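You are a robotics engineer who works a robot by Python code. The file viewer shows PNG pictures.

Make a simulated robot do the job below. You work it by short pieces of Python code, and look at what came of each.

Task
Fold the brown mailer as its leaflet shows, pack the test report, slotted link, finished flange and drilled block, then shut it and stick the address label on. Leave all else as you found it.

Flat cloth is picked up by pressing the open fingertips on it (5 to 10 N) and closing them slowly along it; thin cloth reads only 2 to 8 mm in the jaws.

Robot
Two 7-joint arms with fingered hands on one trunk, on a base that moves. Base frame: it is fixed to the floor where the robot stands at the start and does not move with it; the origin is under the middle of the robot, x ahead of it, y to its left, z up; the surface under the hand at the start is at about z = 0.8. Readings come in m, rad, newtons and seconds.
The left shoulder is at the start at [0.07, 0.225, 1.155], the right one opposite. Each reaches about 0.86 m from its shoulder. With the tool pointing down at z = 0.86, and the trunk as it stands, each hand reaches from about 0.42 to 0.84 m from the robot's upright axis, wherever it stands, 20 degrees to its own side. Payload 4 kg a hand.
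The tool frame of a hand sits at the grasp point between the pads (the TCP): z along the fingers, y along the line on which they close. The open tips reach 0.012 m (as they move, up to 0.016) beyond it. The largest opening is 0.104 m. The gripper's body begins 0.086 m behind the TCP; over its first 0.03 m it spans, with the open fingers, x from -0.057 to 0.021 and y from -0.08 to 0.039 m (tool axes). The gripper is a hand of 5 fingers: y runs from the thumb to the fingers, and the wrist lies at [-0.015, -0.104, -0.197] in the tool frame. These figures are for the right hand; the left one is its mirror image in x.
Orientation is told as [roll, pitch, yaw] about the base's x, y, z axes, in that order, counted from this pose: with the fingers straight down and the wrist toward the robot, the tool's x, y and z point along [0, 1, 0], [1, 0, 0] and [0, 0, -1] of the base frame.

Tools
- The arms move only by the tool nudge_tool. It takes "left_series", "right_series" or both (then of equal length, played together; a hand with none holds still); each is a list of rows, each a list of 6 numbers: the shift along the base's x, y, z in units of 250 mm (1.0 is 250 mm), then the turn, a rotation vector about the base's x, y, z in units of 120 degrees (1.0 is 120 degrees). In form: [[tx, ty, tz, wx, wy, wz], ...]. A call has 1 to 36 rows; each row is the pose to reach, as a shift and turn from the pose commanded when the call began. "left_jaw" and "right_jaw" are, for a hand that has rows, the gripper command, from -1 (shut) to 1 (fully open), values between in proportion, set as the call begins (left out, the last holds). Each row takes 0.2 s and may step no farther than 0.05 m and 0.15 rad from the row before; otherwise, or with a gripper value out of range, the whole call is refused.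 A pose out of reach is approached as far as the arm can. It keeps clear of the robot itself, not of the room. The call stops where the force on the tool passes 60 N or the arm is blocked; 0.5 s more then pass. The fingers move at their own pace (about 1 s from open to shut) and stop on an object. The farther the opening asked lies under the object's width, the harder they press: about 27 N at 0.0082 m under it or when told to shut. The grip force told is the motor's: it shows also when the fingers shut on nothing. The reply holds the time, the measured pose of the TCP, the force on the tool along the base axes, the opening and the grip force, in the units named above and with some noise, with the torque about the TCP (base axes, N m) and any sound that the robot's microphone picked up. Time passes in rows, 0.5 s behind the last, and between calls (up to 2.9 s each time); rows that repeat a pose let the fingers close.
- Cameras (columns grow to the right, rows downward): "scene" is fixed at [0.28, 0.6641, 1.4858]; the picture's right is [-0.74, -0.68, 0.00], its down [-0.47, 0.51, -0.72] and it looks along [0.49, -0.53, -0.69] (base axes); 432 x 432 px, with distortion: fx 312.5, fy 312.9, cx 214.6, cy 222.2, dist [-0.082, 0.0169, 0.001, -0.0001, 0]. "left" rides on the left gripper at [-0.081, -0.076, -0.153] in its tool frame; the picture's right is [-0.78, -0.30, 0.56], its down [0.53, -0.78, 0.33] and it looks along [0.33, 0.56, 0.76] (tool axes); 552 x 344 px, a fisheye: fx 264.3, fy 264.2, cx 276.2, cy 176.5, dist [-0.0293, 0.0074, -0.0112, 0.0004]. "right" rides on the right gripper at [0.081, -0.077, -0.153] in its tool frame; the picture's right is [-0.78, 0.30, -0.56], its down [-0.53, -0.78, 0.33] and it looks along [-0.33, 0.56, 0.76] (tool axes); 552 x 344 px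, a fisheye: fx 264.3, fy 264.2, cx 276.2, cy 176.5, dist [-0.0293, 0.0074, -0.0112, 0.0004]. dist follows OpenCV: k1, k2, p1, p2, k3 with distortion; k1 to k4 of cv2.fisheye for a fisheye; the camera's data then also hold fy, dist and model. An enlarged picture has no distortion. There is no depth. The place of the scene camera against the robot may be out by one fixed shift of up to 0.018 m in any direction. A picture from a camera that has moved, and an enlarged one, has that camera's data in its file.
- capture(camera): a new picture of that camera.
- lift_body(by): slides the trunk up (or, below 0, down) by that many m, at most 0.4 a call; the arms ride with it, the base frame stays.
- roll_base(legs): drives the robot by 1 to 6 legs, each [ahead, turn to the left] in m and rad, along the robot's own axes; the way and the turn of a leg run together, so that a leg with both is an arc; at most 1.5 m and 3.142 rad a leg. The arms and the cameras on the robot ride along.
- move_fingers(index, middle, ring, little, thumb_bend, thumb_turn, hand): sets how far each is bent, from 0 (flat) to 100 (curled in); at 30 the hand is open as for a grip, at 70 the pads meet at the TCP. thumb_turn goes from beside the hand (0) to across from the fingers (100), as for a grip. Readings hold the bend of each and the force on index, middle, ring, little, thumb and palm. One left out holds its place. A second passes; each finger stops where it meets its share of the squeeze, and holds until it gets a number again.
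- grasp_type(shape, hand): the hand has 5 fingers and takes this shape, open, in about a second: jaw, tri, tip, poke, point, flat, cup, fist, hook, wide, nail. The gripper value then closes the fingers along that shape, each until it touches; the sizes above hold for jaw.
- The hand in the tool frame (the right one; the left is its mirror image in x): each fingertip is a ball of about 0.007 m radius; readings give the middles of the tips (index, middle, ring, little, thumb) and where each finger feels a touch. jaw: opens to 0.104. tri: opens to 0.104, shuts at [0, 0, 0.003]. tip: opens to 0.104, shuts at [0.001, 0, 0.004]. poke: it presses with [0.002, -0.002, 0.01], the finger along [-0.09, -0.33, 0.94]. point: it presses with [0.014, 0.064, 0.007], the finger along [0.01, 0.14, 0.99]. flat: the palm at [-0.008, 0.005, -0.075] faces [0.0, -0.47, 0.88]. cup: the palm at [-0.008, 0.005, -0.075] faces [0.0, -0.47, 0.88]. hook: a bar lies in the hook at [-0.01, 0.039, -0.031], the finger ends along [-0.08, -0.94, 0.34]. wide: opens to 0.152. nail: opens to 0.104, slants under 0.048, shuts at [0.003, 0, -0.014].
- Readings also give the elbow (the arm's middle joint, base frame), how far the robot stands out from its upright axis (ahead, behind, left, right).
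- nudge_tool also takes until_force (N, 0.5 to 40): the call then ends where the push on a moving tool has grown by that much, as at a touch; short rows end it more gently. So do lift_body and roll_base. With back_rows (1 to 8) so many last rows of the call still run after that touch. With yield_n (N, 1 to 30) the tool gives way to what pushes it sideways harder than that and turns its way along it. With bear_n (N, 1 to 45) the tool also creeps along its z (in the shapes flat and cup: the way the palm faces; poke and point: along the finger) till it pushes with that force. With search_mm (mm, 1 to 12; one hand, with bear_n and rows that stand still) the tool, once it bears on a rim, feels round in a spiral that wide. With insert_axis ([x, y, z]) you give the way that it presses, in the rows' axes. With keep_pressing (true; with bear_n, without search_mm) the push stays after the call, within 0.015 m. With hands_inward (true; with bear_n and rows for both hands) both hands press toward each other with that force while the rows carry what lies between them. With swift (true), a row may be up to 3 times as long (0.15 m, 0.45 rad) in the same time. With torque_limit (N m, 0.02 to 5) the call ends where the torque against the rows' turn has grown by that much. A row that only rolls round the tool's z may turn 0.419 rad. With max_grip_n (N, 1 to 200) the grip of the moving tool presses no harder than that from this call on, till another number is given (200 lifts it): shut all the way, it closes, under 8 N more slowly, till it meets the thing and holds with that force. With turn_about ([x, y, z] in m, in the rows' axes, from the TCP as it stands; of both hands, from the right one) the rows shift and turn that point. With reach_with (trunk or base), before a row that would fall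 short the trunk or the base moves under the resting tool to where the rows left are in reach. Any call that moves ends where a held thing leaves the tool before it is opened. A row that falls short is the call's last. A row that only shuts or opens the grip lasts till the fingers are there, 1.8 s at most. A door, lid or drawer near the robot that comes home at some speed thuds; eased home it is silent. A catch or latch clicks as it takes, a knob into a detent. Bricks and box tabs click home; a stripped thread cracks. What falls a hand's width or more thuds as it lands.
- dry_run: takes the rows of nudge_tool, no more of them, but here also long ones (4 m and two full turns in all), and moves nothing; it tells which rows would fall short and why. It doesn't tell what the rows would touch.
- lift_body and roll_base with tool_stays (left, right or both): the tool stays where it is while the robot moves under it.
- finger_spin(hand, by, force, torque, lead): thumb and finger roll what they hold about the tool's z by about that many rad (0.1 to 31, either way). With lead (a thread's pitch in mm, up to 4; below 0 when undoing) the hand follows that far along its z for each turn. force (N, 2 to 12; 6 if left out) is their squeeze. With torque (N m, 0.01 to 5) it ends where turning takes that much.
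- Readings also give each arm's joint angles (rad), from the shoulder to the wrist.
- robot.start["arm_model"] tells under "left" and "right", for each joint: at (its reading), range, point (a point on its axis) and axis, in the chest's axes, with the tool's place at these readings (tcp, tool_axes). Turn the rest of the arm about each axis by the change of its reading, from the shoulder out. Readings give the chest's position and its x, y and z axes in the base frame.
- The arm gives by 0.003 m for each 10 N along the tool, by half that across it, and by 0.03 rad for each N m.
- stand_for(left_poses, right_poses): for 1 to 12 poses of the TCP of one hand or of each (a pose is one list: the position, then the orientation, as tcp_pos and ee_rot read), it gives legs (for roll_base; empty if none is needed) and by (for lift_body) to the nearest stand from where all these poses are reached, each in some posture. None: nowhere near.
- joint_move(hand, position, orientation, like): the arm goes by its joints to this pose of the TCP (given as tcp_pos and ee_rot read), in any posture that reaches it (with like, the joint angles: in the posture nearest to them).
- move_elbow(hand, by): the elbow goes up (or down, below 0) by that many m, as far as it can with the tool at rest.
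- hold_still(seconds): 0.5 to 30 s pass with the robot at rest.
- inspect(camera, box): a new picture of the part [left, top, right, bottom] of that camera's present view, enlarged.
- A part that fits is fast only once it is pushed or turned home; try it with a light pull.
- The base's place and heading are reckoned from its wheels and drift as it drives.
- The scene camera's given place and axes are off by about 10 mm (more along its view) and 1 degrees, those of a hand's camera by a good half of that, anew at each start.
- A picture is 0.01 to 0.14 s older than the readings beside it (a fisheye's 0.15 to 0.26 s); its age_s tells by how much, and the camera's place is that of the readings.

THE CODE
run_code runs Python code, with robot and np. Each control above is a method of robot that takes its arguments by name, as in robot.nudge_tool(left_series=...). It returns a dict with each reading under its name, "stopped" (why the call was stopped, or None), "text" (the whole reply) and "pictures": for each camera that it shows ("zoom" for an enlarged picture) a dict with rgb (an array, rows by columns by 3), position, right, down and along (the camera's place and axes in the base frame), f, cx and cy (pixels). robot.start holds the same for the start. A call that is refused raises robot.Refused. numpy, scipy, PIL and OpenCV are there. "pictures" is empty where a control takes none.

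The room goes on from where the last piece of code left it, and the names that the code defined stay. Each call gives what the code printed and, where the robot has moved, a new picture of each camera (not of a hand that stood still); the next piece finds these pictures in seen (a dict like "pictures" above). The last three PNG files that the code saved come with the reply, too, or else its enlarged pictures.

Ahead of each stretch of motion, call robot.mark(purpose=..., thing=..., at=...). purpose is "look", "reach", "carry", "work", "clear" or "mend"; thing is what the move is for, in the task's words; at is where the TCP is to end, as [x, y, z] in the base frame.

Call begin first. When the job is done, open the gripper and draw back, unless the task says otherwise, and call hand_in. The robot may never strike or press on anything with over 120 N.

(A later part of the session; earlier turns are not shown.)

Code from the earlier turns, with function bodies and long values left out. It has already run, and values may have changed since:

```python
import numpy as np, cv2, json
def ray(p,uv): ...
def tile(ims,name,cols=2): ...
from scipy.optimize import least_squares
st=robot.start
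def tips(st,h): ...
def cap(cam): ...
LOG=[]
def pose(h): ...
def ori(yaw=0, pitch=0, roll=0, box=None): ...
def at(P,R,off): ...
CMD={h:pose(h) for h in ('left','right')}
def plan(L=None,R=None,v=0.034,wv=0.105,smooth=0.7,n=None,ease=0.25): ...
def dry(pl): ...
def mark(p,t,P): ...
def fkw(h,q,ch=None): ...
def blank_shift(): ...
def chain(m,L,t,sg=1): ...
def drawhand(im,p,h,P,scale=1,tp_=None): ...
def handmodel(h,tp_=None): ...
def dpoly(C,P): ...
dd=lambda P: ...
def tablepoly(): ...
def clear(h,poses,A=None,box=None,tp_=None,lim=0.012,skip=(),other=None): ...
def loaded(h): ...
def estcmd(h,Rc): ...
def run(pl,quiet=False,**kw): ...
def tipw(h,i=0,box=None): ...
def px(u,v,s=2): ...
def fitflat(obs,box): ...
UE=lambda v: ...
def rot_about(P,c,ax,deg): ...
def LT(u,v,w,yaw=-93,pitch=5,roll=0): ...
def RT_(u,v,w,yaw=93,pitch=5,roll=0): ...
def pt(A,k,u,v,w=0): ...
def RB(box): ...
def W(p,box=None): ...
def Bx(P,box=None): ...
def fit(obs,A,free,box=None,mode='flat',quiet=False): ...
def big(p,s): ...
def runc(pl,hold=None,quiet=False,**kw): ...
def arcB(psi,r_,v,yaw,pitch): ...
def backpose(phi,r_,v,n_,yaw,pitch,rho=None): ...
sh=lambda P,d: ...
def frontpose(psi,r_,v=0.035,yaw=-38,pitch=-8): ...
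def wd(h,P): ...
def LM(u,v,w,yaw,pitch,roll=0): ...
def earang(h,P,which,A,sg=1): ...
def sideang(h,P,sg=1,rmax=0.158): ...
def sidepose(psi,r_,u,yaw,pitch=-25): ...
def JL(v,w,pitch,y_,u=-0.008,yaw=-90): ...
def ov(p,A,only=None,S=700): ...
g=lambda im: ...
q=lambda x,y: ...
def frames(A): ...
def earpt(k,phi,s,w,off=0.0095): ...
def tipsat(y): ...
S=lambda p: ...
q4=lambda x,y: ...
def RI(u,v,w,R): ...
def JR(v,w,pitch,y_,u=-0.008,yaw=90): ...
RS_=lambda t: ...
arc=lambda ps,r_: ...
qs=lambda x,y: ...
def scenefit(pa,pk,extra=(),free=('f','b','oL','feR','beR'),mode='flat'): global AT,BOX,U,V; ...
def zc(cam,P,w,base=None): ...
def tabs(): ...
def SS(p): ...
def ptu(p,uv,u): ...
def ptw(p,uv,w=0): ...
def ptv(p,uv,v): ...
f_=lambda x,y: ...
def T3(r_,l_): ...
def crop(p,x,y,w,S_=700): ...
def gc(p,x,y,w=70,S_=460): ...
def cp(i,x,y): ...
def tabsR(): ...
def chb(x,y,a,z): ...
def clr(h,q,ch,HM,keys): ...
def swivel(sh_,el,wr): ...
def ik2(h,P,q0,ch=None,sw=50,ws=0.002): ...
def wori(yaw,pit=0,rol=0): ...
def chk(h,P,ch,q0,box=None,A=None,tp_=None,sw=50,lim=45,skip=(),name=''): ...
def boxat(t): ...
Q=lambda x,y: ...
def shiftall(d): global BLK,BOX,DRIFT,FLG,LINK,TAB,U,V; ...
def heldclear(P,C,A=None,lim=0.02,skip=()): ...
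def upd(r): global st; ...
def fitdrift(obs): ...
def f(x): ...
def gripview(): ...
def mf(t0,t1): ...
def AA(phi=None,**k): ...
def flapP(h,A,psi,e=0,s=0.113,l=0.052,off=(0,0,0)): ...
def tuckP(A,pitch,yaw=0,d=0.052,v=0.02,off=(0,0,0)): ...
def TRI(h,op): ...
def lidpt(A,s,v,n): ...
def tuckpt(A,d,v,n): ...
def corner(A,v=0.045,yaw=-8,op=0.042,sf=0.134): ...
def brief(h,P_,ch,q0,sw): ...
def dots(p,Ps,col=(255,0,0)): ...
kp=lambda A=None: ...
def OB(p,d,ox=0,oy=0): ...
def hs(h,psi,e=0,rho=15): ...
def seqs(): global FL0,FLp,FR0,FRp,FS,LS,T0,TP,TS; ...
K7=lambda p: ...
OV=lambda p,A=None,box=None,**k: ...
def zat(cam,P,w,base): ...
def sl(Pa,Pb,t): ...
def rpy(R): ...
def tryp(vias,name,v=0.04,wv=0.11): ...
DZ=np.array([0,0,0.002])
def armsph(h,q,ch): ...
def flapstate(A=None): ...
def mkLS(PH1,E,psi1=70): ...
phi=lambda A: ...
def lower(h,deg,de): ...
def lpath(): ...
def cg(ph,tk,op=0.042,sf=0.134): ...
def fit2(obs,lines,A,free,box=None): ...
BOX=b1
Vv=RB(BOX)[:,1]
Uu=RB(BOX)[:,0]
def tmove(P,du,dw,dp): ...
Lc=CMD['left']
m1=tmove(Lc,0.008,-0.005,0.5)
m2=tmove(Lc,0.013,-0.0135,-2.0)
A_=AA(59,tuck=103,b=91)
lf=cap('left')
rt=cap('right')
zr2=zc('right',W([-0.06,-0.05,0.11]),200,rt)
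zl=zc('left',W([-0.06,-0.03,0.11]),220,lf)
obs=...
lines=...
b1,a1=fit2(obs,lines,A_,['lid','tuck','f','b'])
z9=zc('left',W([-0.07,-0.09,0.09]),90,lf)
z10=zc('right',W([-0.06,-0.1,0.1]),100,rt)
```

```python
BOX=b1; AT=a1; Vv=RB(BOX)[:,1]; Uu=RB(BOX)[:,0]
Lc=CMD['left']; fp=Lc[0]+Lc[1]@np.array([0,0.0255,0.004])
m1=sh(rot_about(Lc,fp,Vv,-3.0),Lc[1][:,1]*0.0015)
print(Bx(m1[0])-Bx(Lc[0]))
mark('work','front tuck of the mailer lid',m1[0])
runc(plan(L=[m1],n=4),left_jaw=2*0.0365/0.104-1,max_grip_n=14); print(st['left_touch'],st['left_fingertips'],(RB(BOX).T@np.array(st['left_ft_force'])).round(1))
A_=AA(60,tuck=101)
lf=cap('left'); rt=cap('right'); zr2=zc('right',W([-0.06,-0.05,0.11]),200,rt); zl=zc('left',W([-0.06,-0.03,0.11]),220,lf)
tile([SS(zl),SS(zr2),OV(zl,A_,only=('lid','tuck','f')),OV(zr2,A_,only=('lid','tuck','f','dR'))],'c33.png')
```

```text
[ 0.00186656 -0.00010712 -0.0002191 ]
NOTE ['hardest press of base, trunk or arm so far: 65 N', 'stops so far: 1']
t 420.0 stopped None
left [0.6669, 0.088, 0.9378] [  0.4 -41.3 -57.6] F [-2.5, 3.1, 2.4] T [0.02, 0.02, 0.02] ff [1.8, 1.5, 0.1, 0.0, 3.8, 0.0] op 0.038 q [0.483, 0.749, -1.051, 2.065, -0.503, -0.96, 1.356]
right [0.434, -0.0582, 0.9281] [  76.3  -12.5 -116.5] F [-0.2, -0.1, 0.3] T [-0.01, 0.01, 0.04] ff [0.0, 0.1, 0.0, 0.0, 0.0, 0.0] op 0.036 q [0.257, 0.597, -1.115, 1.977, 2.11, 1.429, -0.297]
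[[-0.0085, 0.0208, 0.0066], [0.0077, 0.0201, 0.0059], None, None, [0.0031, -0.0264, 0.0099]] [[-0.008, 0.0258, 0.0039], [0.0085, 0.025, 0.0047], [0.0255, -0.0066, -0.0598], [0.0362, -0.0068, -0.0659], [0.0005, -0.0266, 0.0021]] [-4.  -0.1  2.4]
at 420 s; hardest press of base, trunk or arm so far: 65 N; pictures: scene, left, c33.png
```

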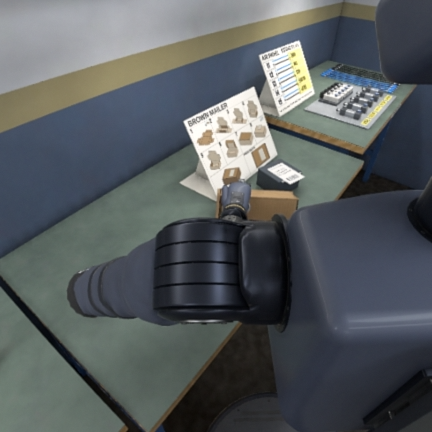

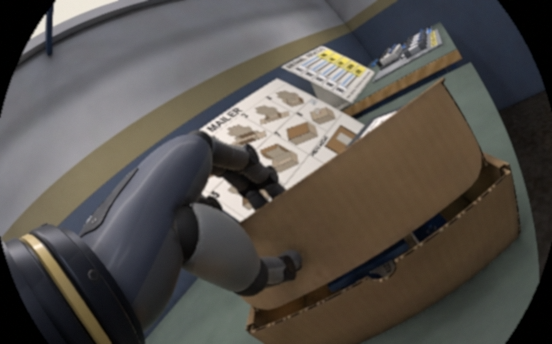

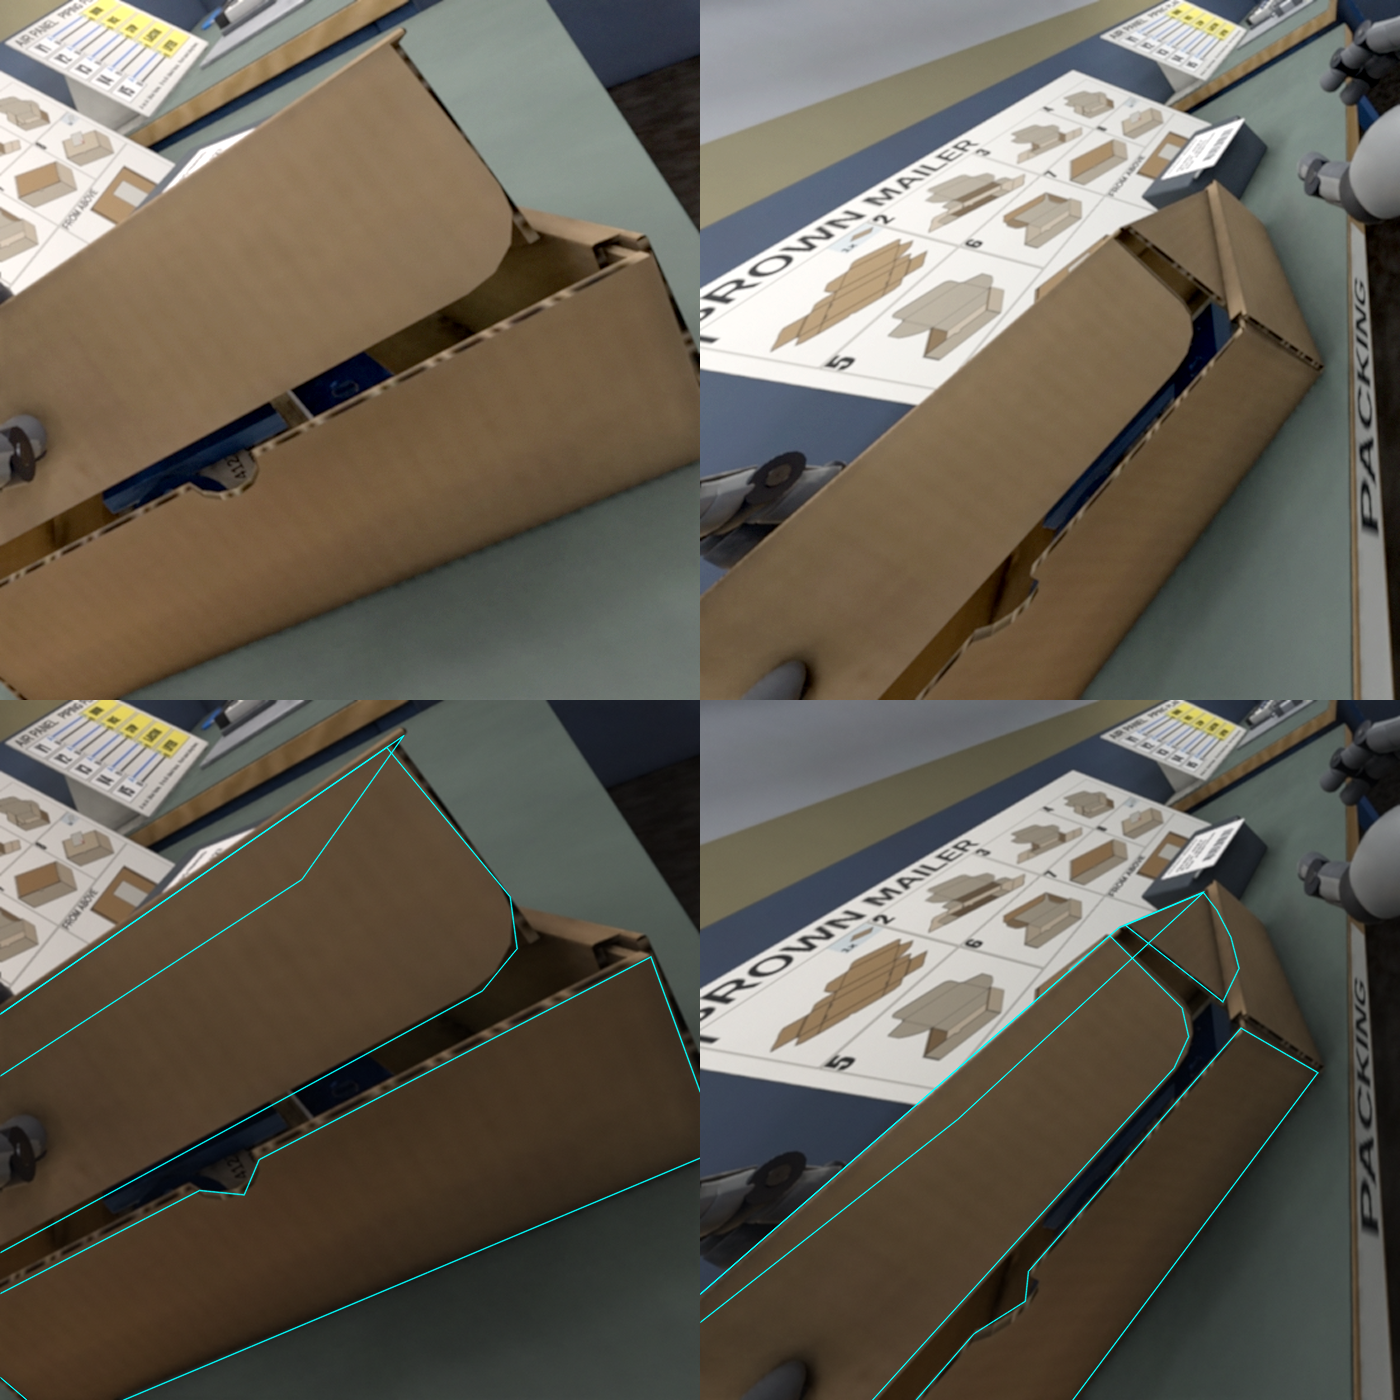

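```python
AT=A_; H_=W(pt(AT,'lid',0.157,0))+DZ
Lc=CMD['left']; ms=[rot_about(Lc,H_,-Vv,a) for a in (2,4,6,7.5)]
print(clear('left',[rot_about(pose('left'),H_,-Vv,7.5)],AA(67.5),lim=0.02,skip=('lid','tuck')))
mark('work','lid of the mailer',ms[-1][0])
runc(plan(L=ms,n=5,smooth=0.1,ease=0.4)); print(st['left_touch'],st['left_fingertips'],(RB(BOX).T@np.array(st['left_ft_force'])).round(1),st['left_elbow'])
A_=AA(67.5,tuck=101)
lf=cap('left'); rt=cap('right'); zr2=zc('right',W([-0.06,-0.05,0.11]),200,rt); zl=zc('left',W([-0.06,-0.03,0.11]),260,lf)
tile([SS(zl),SS(zr2),OV(zl,A_,only=('lid','tuck','f')),OV(zr2,A_,only=('lid','tuck','f','dR'))],'c34.png')
```

```text
{'f': (np.float64(12.8), 'thumb3', 0)}
NOTE ['hardest press of base, trunk or arm so far: 65 N', 'stops so far: 1']
t 421.5 stopped None
left [0.6644, 0.0928, 0.9187] [  2.1 -48.9 -58.8] F [-1.7, 1.8, 2.1] T [0.06, 0.08, 0.01] ff [0.4, 0.4, 0.1, 0.1, 3.4, 0.0] op 0.038 q [0.379, 0.73, -1.059, 1.99, -0.84, -0.895, 1.546]
right [0.4338, -0.0582, 0.9281] [  76.3  -12.5 -116.5] F [0.6, 0.3, 0.2] T [0.01, -0.03, -0.03] ff [0.0, 0.0, 0.0, 0.0, 0.0, 0.0] op 0.036 q [0.257, 0.597, -1.115, 1.976, 2.11, 1.429, -0.295]
[[-0.0087, 0.0199, 0.0058], [0.0082, 0.0193, 0.0043], None, None, [0.0005, -0.0249, 0.0104]] [[-0.0099, 0.0263, 0.0039], [0.0098, 0.0251, 0.0034], [0.025, -0.007, -0.0592], [0.0363, -0.0091, -0.0652], [-0.0014, -0.0267, 0.0032]] [-2.5 -0.2  2.1] [0.6439, 0.582, 1.0015]
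at 421 s; hardest press of base, trunk or arm so far: 65 N; pictures: scene, left, c34.png
```

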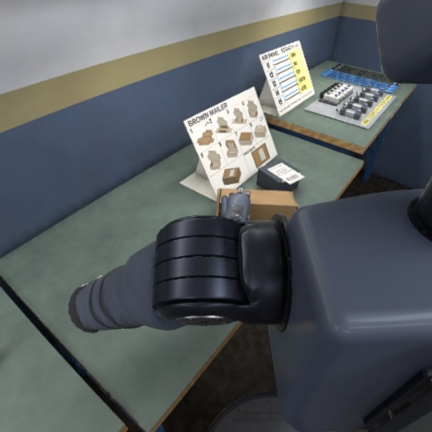

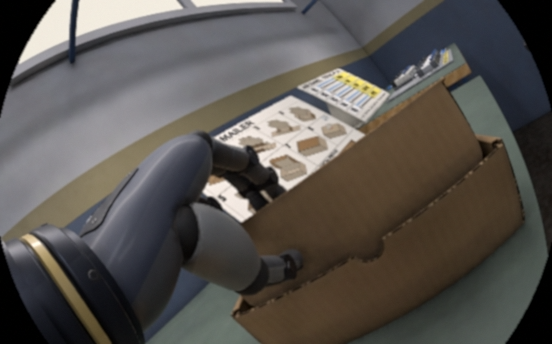

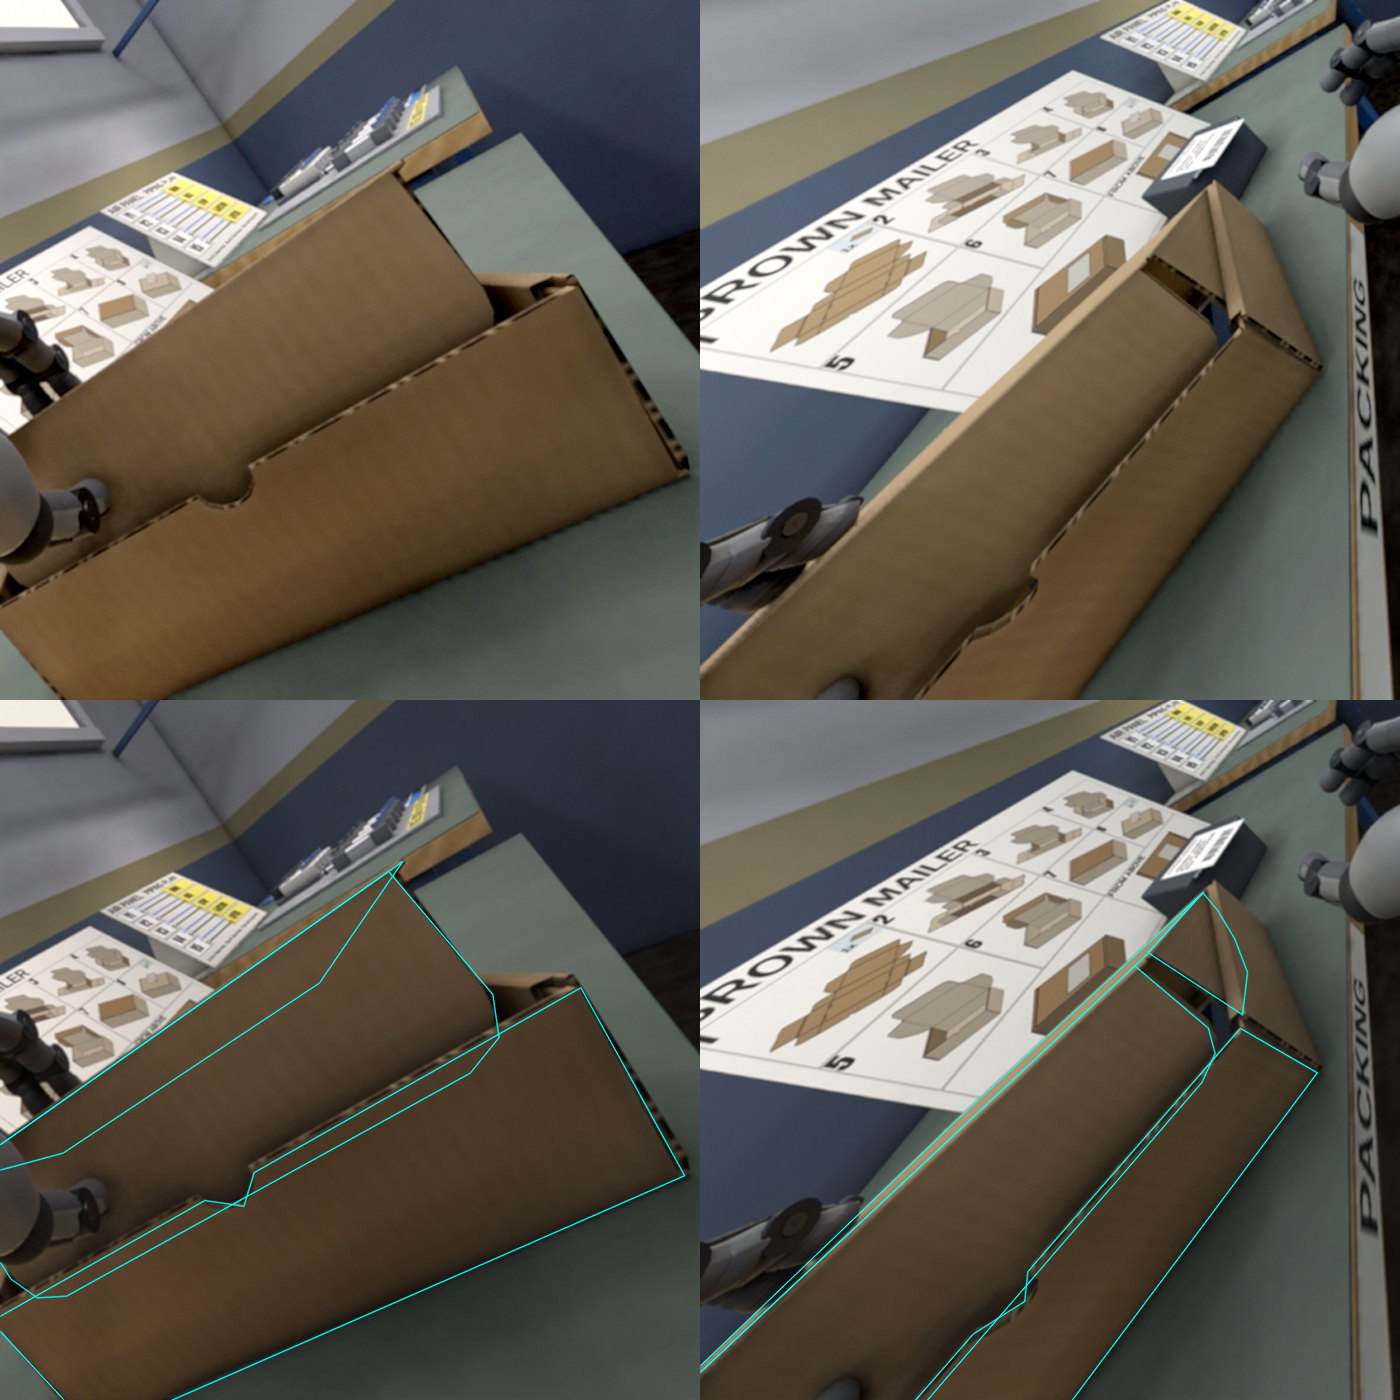

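```python
AT=A_
T=tips(st,'left'); fm=(T[0]+T[1])/2; loc=np.linalg.inv(frames(AT)['lid'])@np.r_[Bx(fm),1]; print(loc)
s0,v0,n0=loc[0]-0.157,loc[1],-loc[2]
ftool=(np.array(st['left_fingertips'][0])+np.array(st['left_fingertips'][1]))/2
Pm=pose('left'); print(Bx(CMD['left'][0])-Bx(Pm[0]))
HS=[]
for ph,pit,yw,ds in ((69,-41,-5,0.001),(72,-32,-5,0.002),(77,-24,-5,0.004),(84,-18,-5,0.006),(91,-15,-5,0.007)):
    A=AA(ph,tuck=95); P_=at(lidpt(A,s0-ds,v0,n0),ori(yw,pit),ftool); HS.append(P_); print(ph,Bx(P_[0]).round(3),clear('left',[P_],A,lim=0.02,other=[pose('right')]))
pl=plan(L=HS,n=10,smooth=0.3,ease=0.6); dry(pl)
print(clear('left',pl['left'],AA(90,tuck=90),lim=0.03,skip=('lid','tuck')))
```

```text
[ 0.29215304  0.04776191 -0.00579973  1.        ]
[ 0.00118363 -0.00054124  0.00069266]
69 [-0.065  0.05   0.116] {'f': (np.float64(12.1), 'thumb3', 0), 'lid': (np.float64(-1.3), 'middle3', 0), 'tuck': (np.float64(0.6), 'thumb3', 0)}
72 [-0.069  0.05   0.113] {'f': (np.float64(12.6), 'thumb3', 0), 'lid': (np.float64(-1.2), 'middle3', 0), 'tuck': (np.float64(8.0), 'thumb3', 0)}
77 [-0.072  0.05   0.105] {'f': (np.float64(10.1), 'thumb3', 0), 'lid': (np.float64(-1.2), 'index3', 0), 'tuck': (np.float64(13.3), 'thumb3', 0)}
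84 [-0.074  0.05   0.092] {'f': (np.float64(6.4), 'thumb3', 0), 'lid': (np.float64(-1.3), 'index3', 0), 'tuck': (np.float64(16.4), 'thumb3', 0)}
91 [-0.074  0.05   0.077] {'f': (np.float64(9.9), 'thumb3', 0), 'lid': (np.float64(-1.3), 'index3', 0), 'tuck': (np.float64(17.5), 'thumb3', 0)}
DRY every row is in reach
left fingertips at the last pose, as now bent (base frame): [[0.663, 0.075, 0.881], [0.678, 0.086, 0.882], [0.665, 0.134, 0.934], [0.673, 0.142, 0.939], [0.642, 0.123, 0.869]]
{'f': (np.float64(6.5), 'thumb3', 7)}
at 421 s; hardest press of base, trunk or arm so far: 65 N; pictures: scene
```

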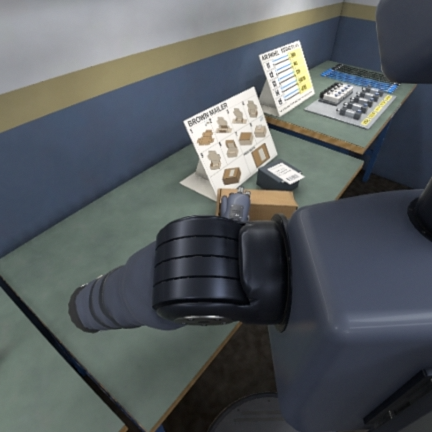

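```python
HS=[]
for ph,pit,yw,ds in ((69,-41,-5,0.001),(72,-31,-5,0.002),(77,-21,-5,0.004),(84,-13,-5,0.006),(89.5,-10,-5,0.007)):
    A=AA(ph,tuck=95); HS.append(at(lidpt(A,s0-ds,v0,n0),ori(yw,pit),ftool))
pl=plan(L=HS,n=12,smooth=0.3,ease=0.6); print(clear('left',pl['left'],AA(90,tuck=90),lim=0.03,skip=('lid','tuck')))
mark('work','lid of the mailer',HS[-1][0])
runc(pl,left_jaw=2*0.040/0.104-1); print(st['left_touch'],(RB(BOX).T@np.array(st['left_ft_force'])).round(1),st['left_elbow'],Bx(tips(st,'left'))[[0,1,4]].round(4))
A_=AA(89,tuck=90)
lf=cap('left'); rt=cap('right'); zr2=zc('right',W([-0.06,-0.05,0.08]),200,rt); zl=zc('left',W([-0.03,-0.03,0.08]),260,lf)
tile([SS(zl),SS(zr2),OV(zl,A_,only=('lid','f','sR','sL')),OV(zr2,A_,only=('lid','f','sR','sL'))],'c35.png')
```

```text
{'f': (np.float64(7.8), 'thumb3', 10)}
NOTE ['hardest press of base, trunk or arm so far: 65 N', 'stops so far: 1']
t 424.2 stopped None
left [0.6571, 0.1027, 0.8841] [ -0.1 -10.3 -57.2] F [0.8, -0.3, 2.0] T [-0.06, -0.03, -0.04] ff [0.3, 2.2, 0.0, 0.0, 0.1, 0.0] op 0.0399 q [0.703, 0.712, -1.1, 1.983, 0.25, -1.185, 1.038]
right [0.4343, -0.0585, 0.9277] [  76.3  -12.5 -116.5] F [1.0, -0.7, -0.3] T [-0.03, -0.03, -0.02] ff [0.0, 0.0, 0.1, 0.0, 0.0, 0.1] op 0.036 q [0.257, 0.597, -1.115, 1.974, 2.108, 1.428, -0.293]
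[None, [0.0128, 0.0231, 0.0103], None, None, None] [0.7 0.4 2. ] [0.6877, 0.5209, 1.0432] [[-0.0504  0.0385  0.0832]
 [-0.0488  0.0578  0.0836]
 [-0.1015  0.0518  0.0746]]
at 424 s; hardest press of base, trunk or arm so far: 65 N; pictures: scene, left, c35.png
```

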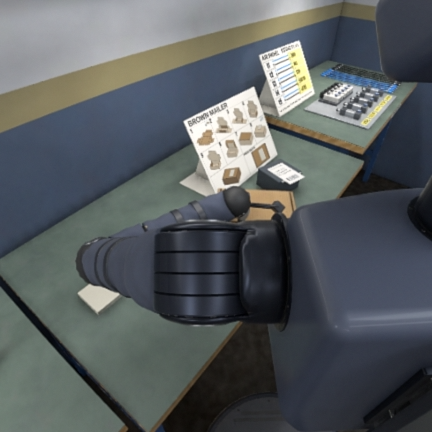

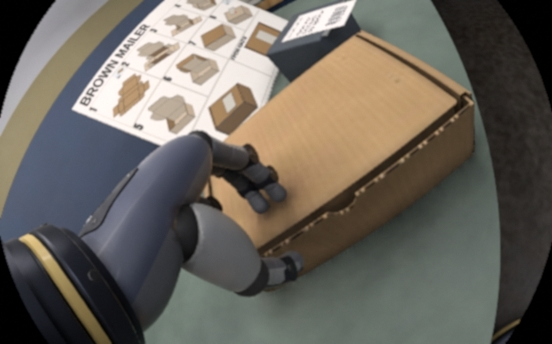

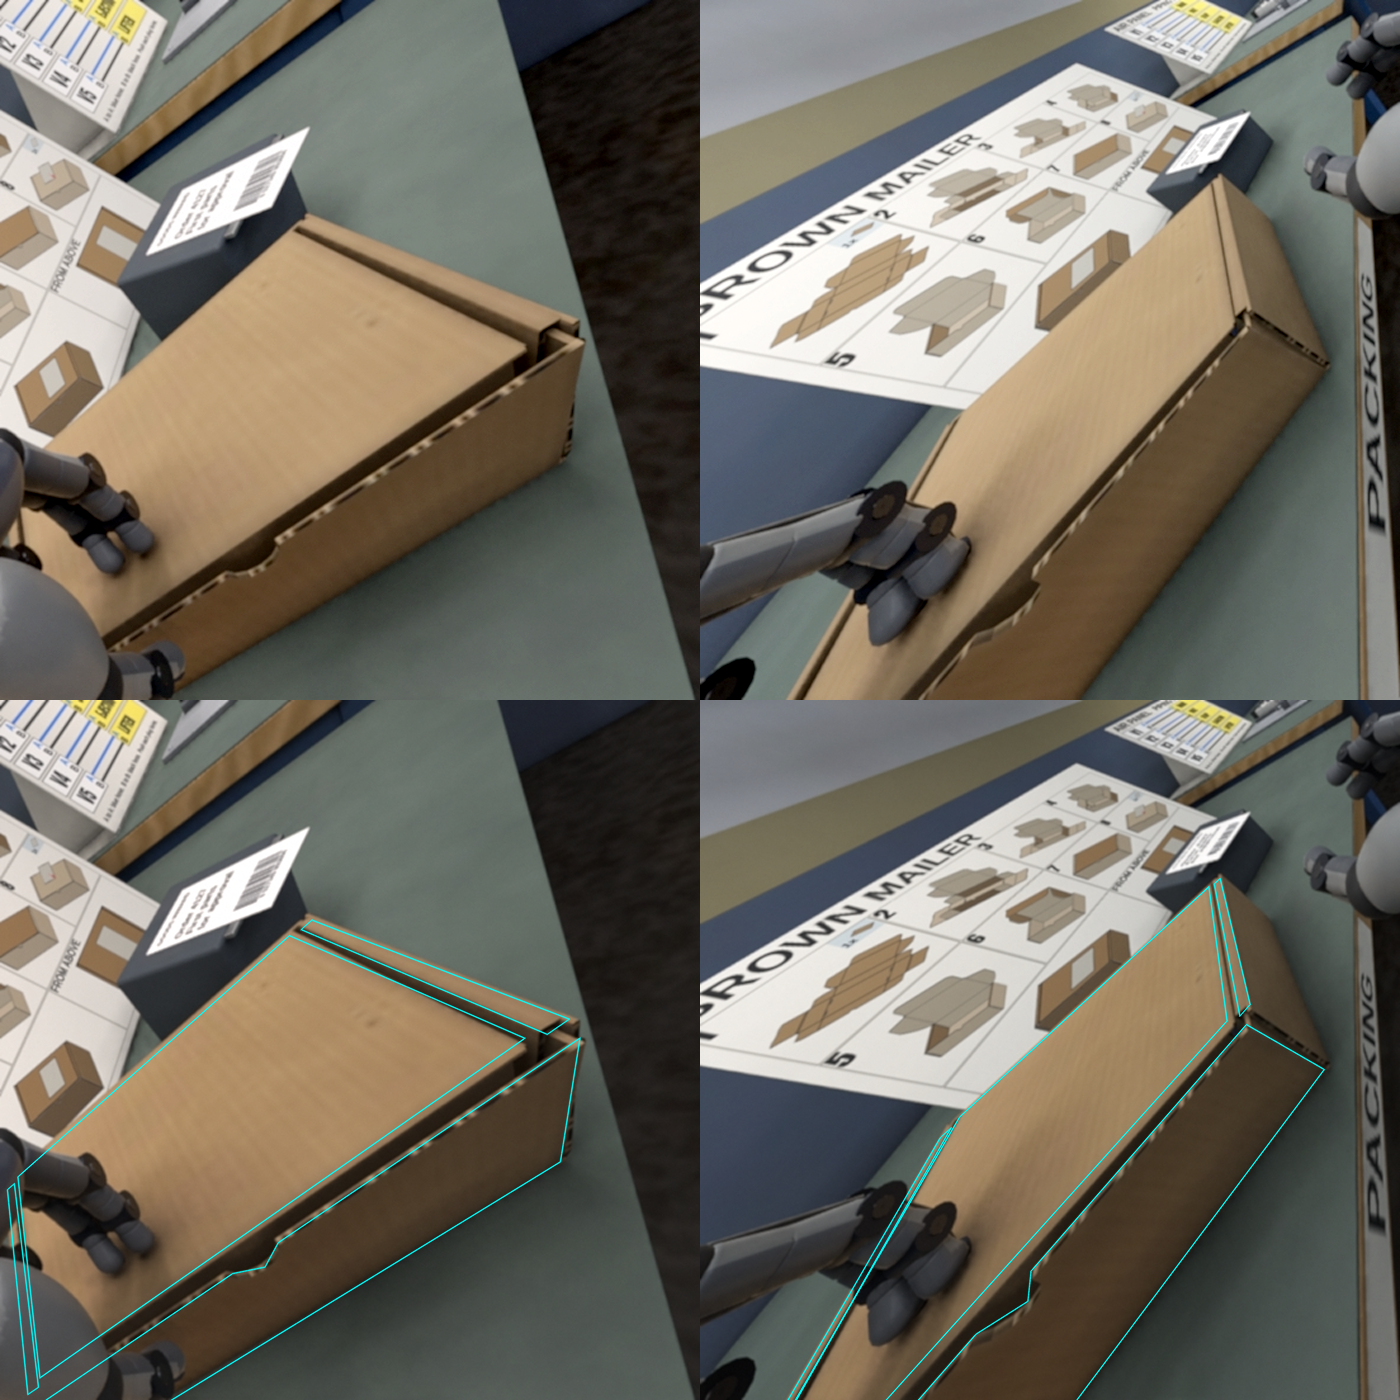

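```python
za=zc('left',W([-0.075,-0.113,0.078]),60,lf); zb=zc('right',W([-0.03,-0.113,0.078]),80,rt); zc2=zc('left',W([0.075,-0.113,0.078]),60,lf); zd=zc('right',W([-0.07,0.0,0.078]),120,rt)
tile([SS(za),SS(zb),SS(zc2),SS(zd)],'c36.png')
print(LOG[-1]['text'][-700:])
```

```text
ght_finger forces: [0.0, 0.0, 0.1, 0.0, 0.0, 0.1]
right_fingertips: [[0.0093, 0.0255, 0.0035], [-0.0083, 0.025, 0.0037], [-0.0249, -0.0073, -0.0546], [-0.0354, -0.008, -0.0615], [0.0003, -0.0262, 0.0031]]
right_joint angles: [0.257, 0.597, -1.115, 1.974, 2.108, 1.428, -0.293]
right_elbow: [0.01, 0.0487, 0.9635]
left joints allow a turn about the tool's z of: [3.84, -1.222]
trunk travel left (down, up): [-0.731, 0.209]
robot x, y, heading: [0.2082, 0.4231, -0.844]
stands out: [0.598, 0.27, 0.502, 0.47]
chest position: [0.2047, 0.4227, 1.2363]
chest axes: [[0.6635, -0.7482, -0.0001], [0.7482, 0.6635, 0.0], [0.0001, -0.0001, 1.0]]
hardest press of base, trunk or arm so far: 65 N
stops so far: 1
at 424 s; hardest press of base, trunk or arm so far: 65 N; pictures: c36.png
```

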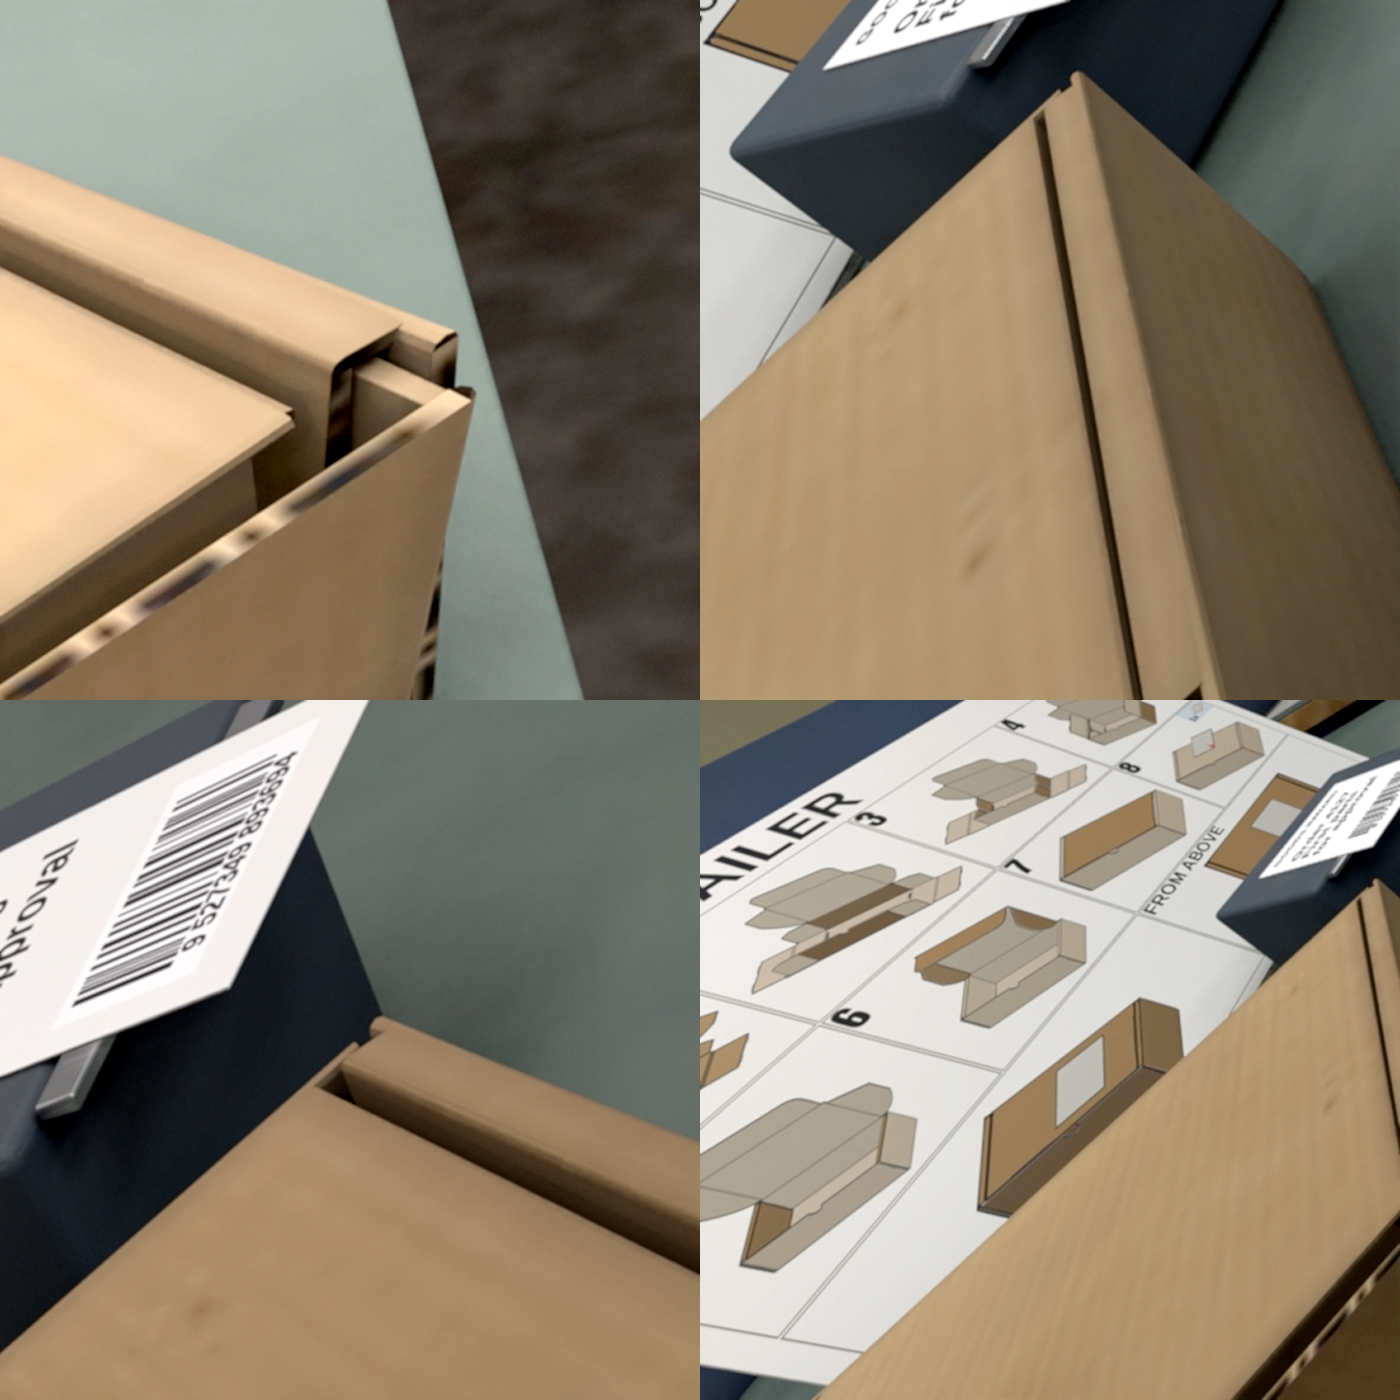

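```python
Lc=CMD['left']; pl={'left':[sh(Lc,[0,0,-0.0015*i]) for i in range(1,6)]}
mark('work','lid of the mailer',pl['left'][-1][0])
r=run(pl,until_force=4); print(st['left_touch'],(RB(BOX).T@np.array(st['left_ft_force'])).round(1),Bx(tips(st,'left'))[[0,1,4]].round(4))
lf=cap('left'); rt=cap('right')
za=zc('left',W([-0.075,-0.113,0.078]),60,lf); zb=zc('right',W([-0.03,-0.113,0.078]),80,rt)
Hm=cv2.getPerspectiveTransform(np.float32([[1086,400],[1160,175],[1307,262],[1245,492]]),np.float32([[0.081,0.1265],[0.081,-0.1265],[-0.081,-0.1265],[-0.081,0.1265]]))
Lq_=cv2.perspectiveTransform(np.float32([[[1141,313],[1163,243],[1270,309],[1252,377]]]),Hm)[0]; print(Lq_.round(4),Lq_.mean(0))
zlf=zc('left',np.array([0.87,-0.30,0.87]),70,lf)
tile([SS(za),SS(zb),SS(zlf)],'c37.png')
```

```text
left off by [-0.0004  0.0004  0.0078] 0.004
NOTE ['hardest press of base, trunk or arm so far: 65 N', 'stops so far: 1', "stopped in row 4 (left hand): the force on the tool changed by as much as was asked; the commanded pose now lies on the row's line, as far along as the tool got"]
t 425.6 stopped stopped in row 4 (left hand): the force on the tool changed by as much as was asked; the commanded pose now lies on the row's line, as far along as the tool got
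left [0.6568, 0.1025, 0.8849] [ -0.1 -10.2 -57.1] F [0.5, 0.3, 2.0] T [-0.03, -0.05, -0.01] ff [0.0, 1.9, 0.1, 0.0, 0.0, 0.1] op 0.0401 q [0.7, 0.71, -1.098, 1.979, 0.246, -1.185, 1.038]
[None, [0.0128, 0.0237, 0.0112], None, None, None] [0.1 0.6 2. ] [[-0.0504  0.0382  0.0839]
 [-0.0486  0.0564  0.0848]
 [-0.1016  0.0514  0.0754]]
[[ 0.0578  0.0188]
 [ 0.0582 -0.0605]
 [-0.0582 -0.0575]
 [-0.059   0.018 ]] [-0.00029371 -0.02030076]
at 426 s; hardest press of base, trunk or arm so far: 65 N; pictures: scene, c37.png
```

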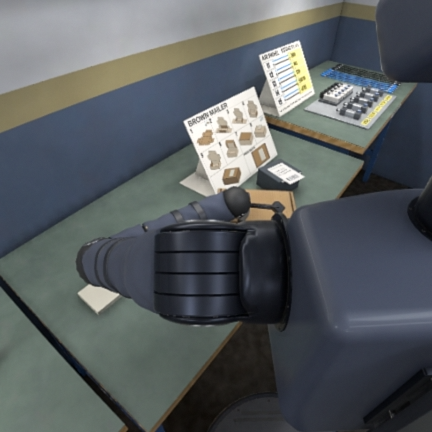

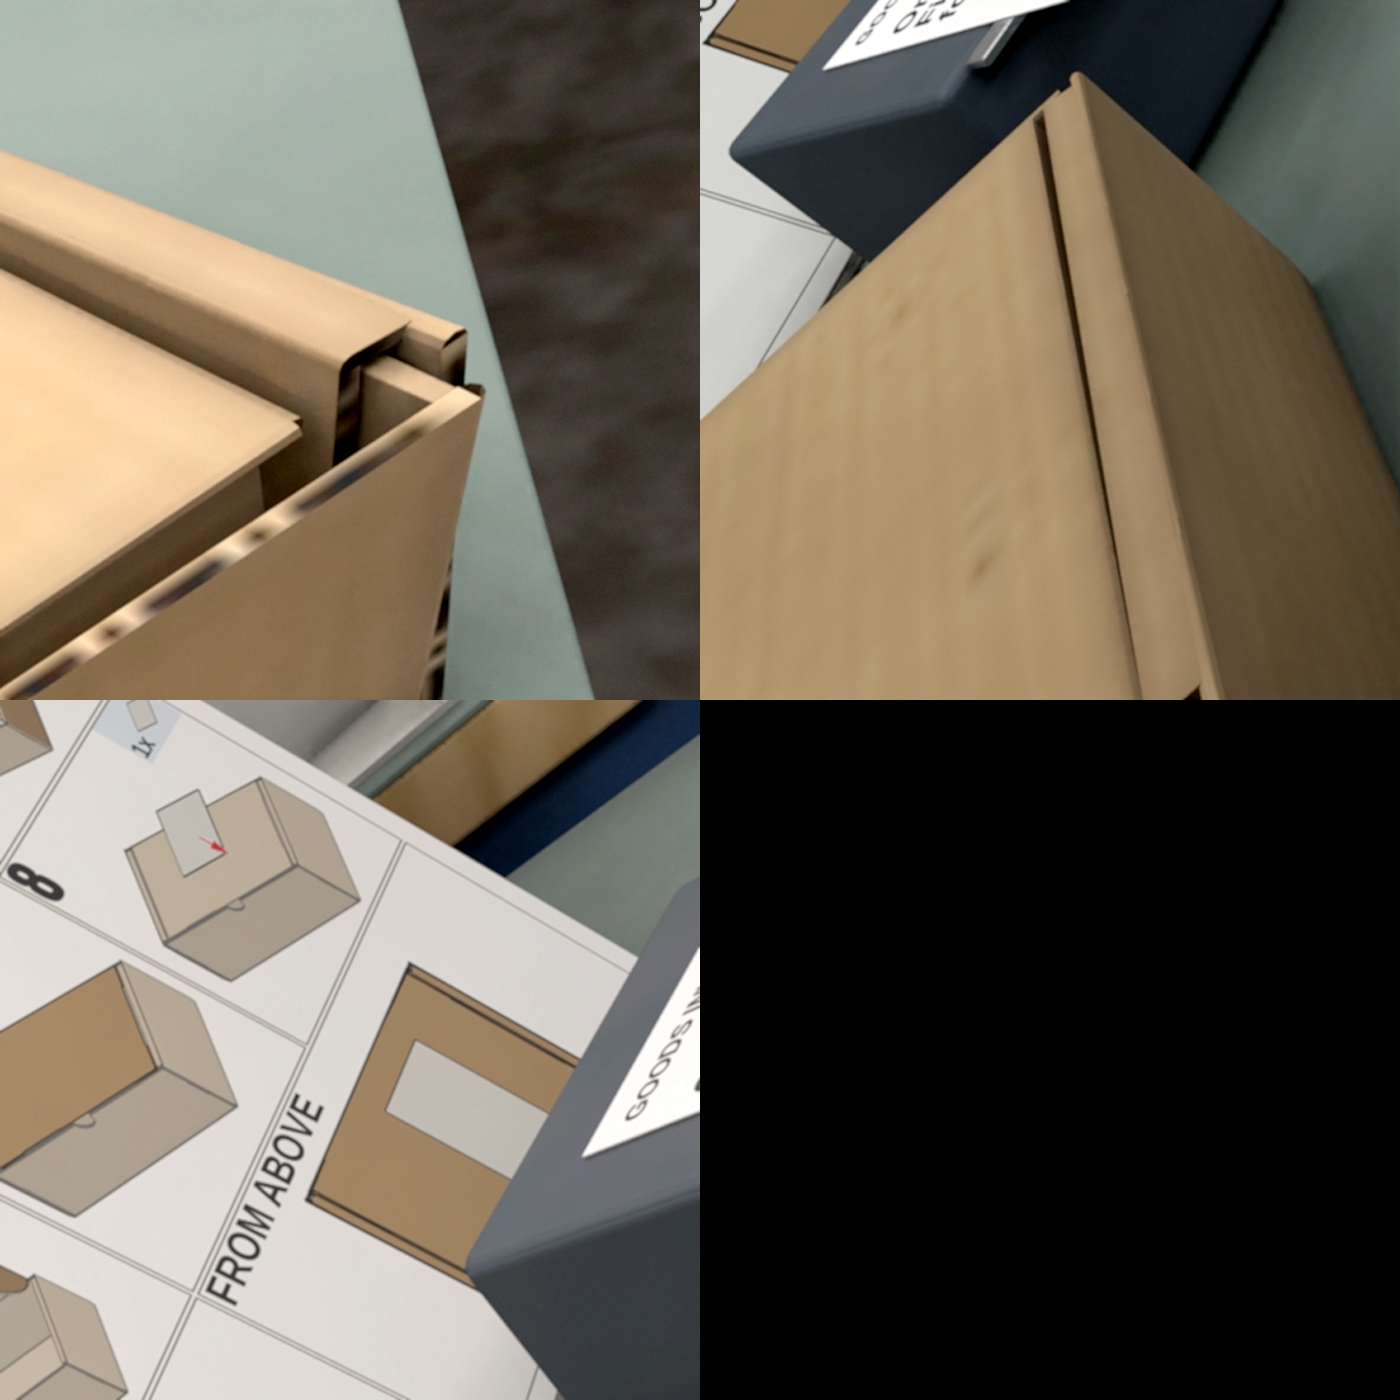

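```python
sc=cap('scene')
zL=zc('left',np.array([0.69,-0.215,0.875]),92,lf); zR=zc('right',np.array([0.69,-0.215,0.875]),92,rt); zS=zc('scene',np.array([0.69,-0.215,0.875]),72,sc)
zF=zc('left',np.array([0.85,-0.10,0.85]),92,lf)
zT=zc('scene',np.array([0.85,-0.27,0.87]),72,sc); zU=zc('scene',np.array([0.85,-0.10,0.86]),72,sc)
tile([SS(zL),SS(zR),SS(zS),SS(zF)],'c38.png'); tile([SS(zT),SS(zU)],'c39.png')
```

```text
at 426 s; hardest press of base, trunk or arm so far: 65 N; pictures: c38.png, c39.png
```

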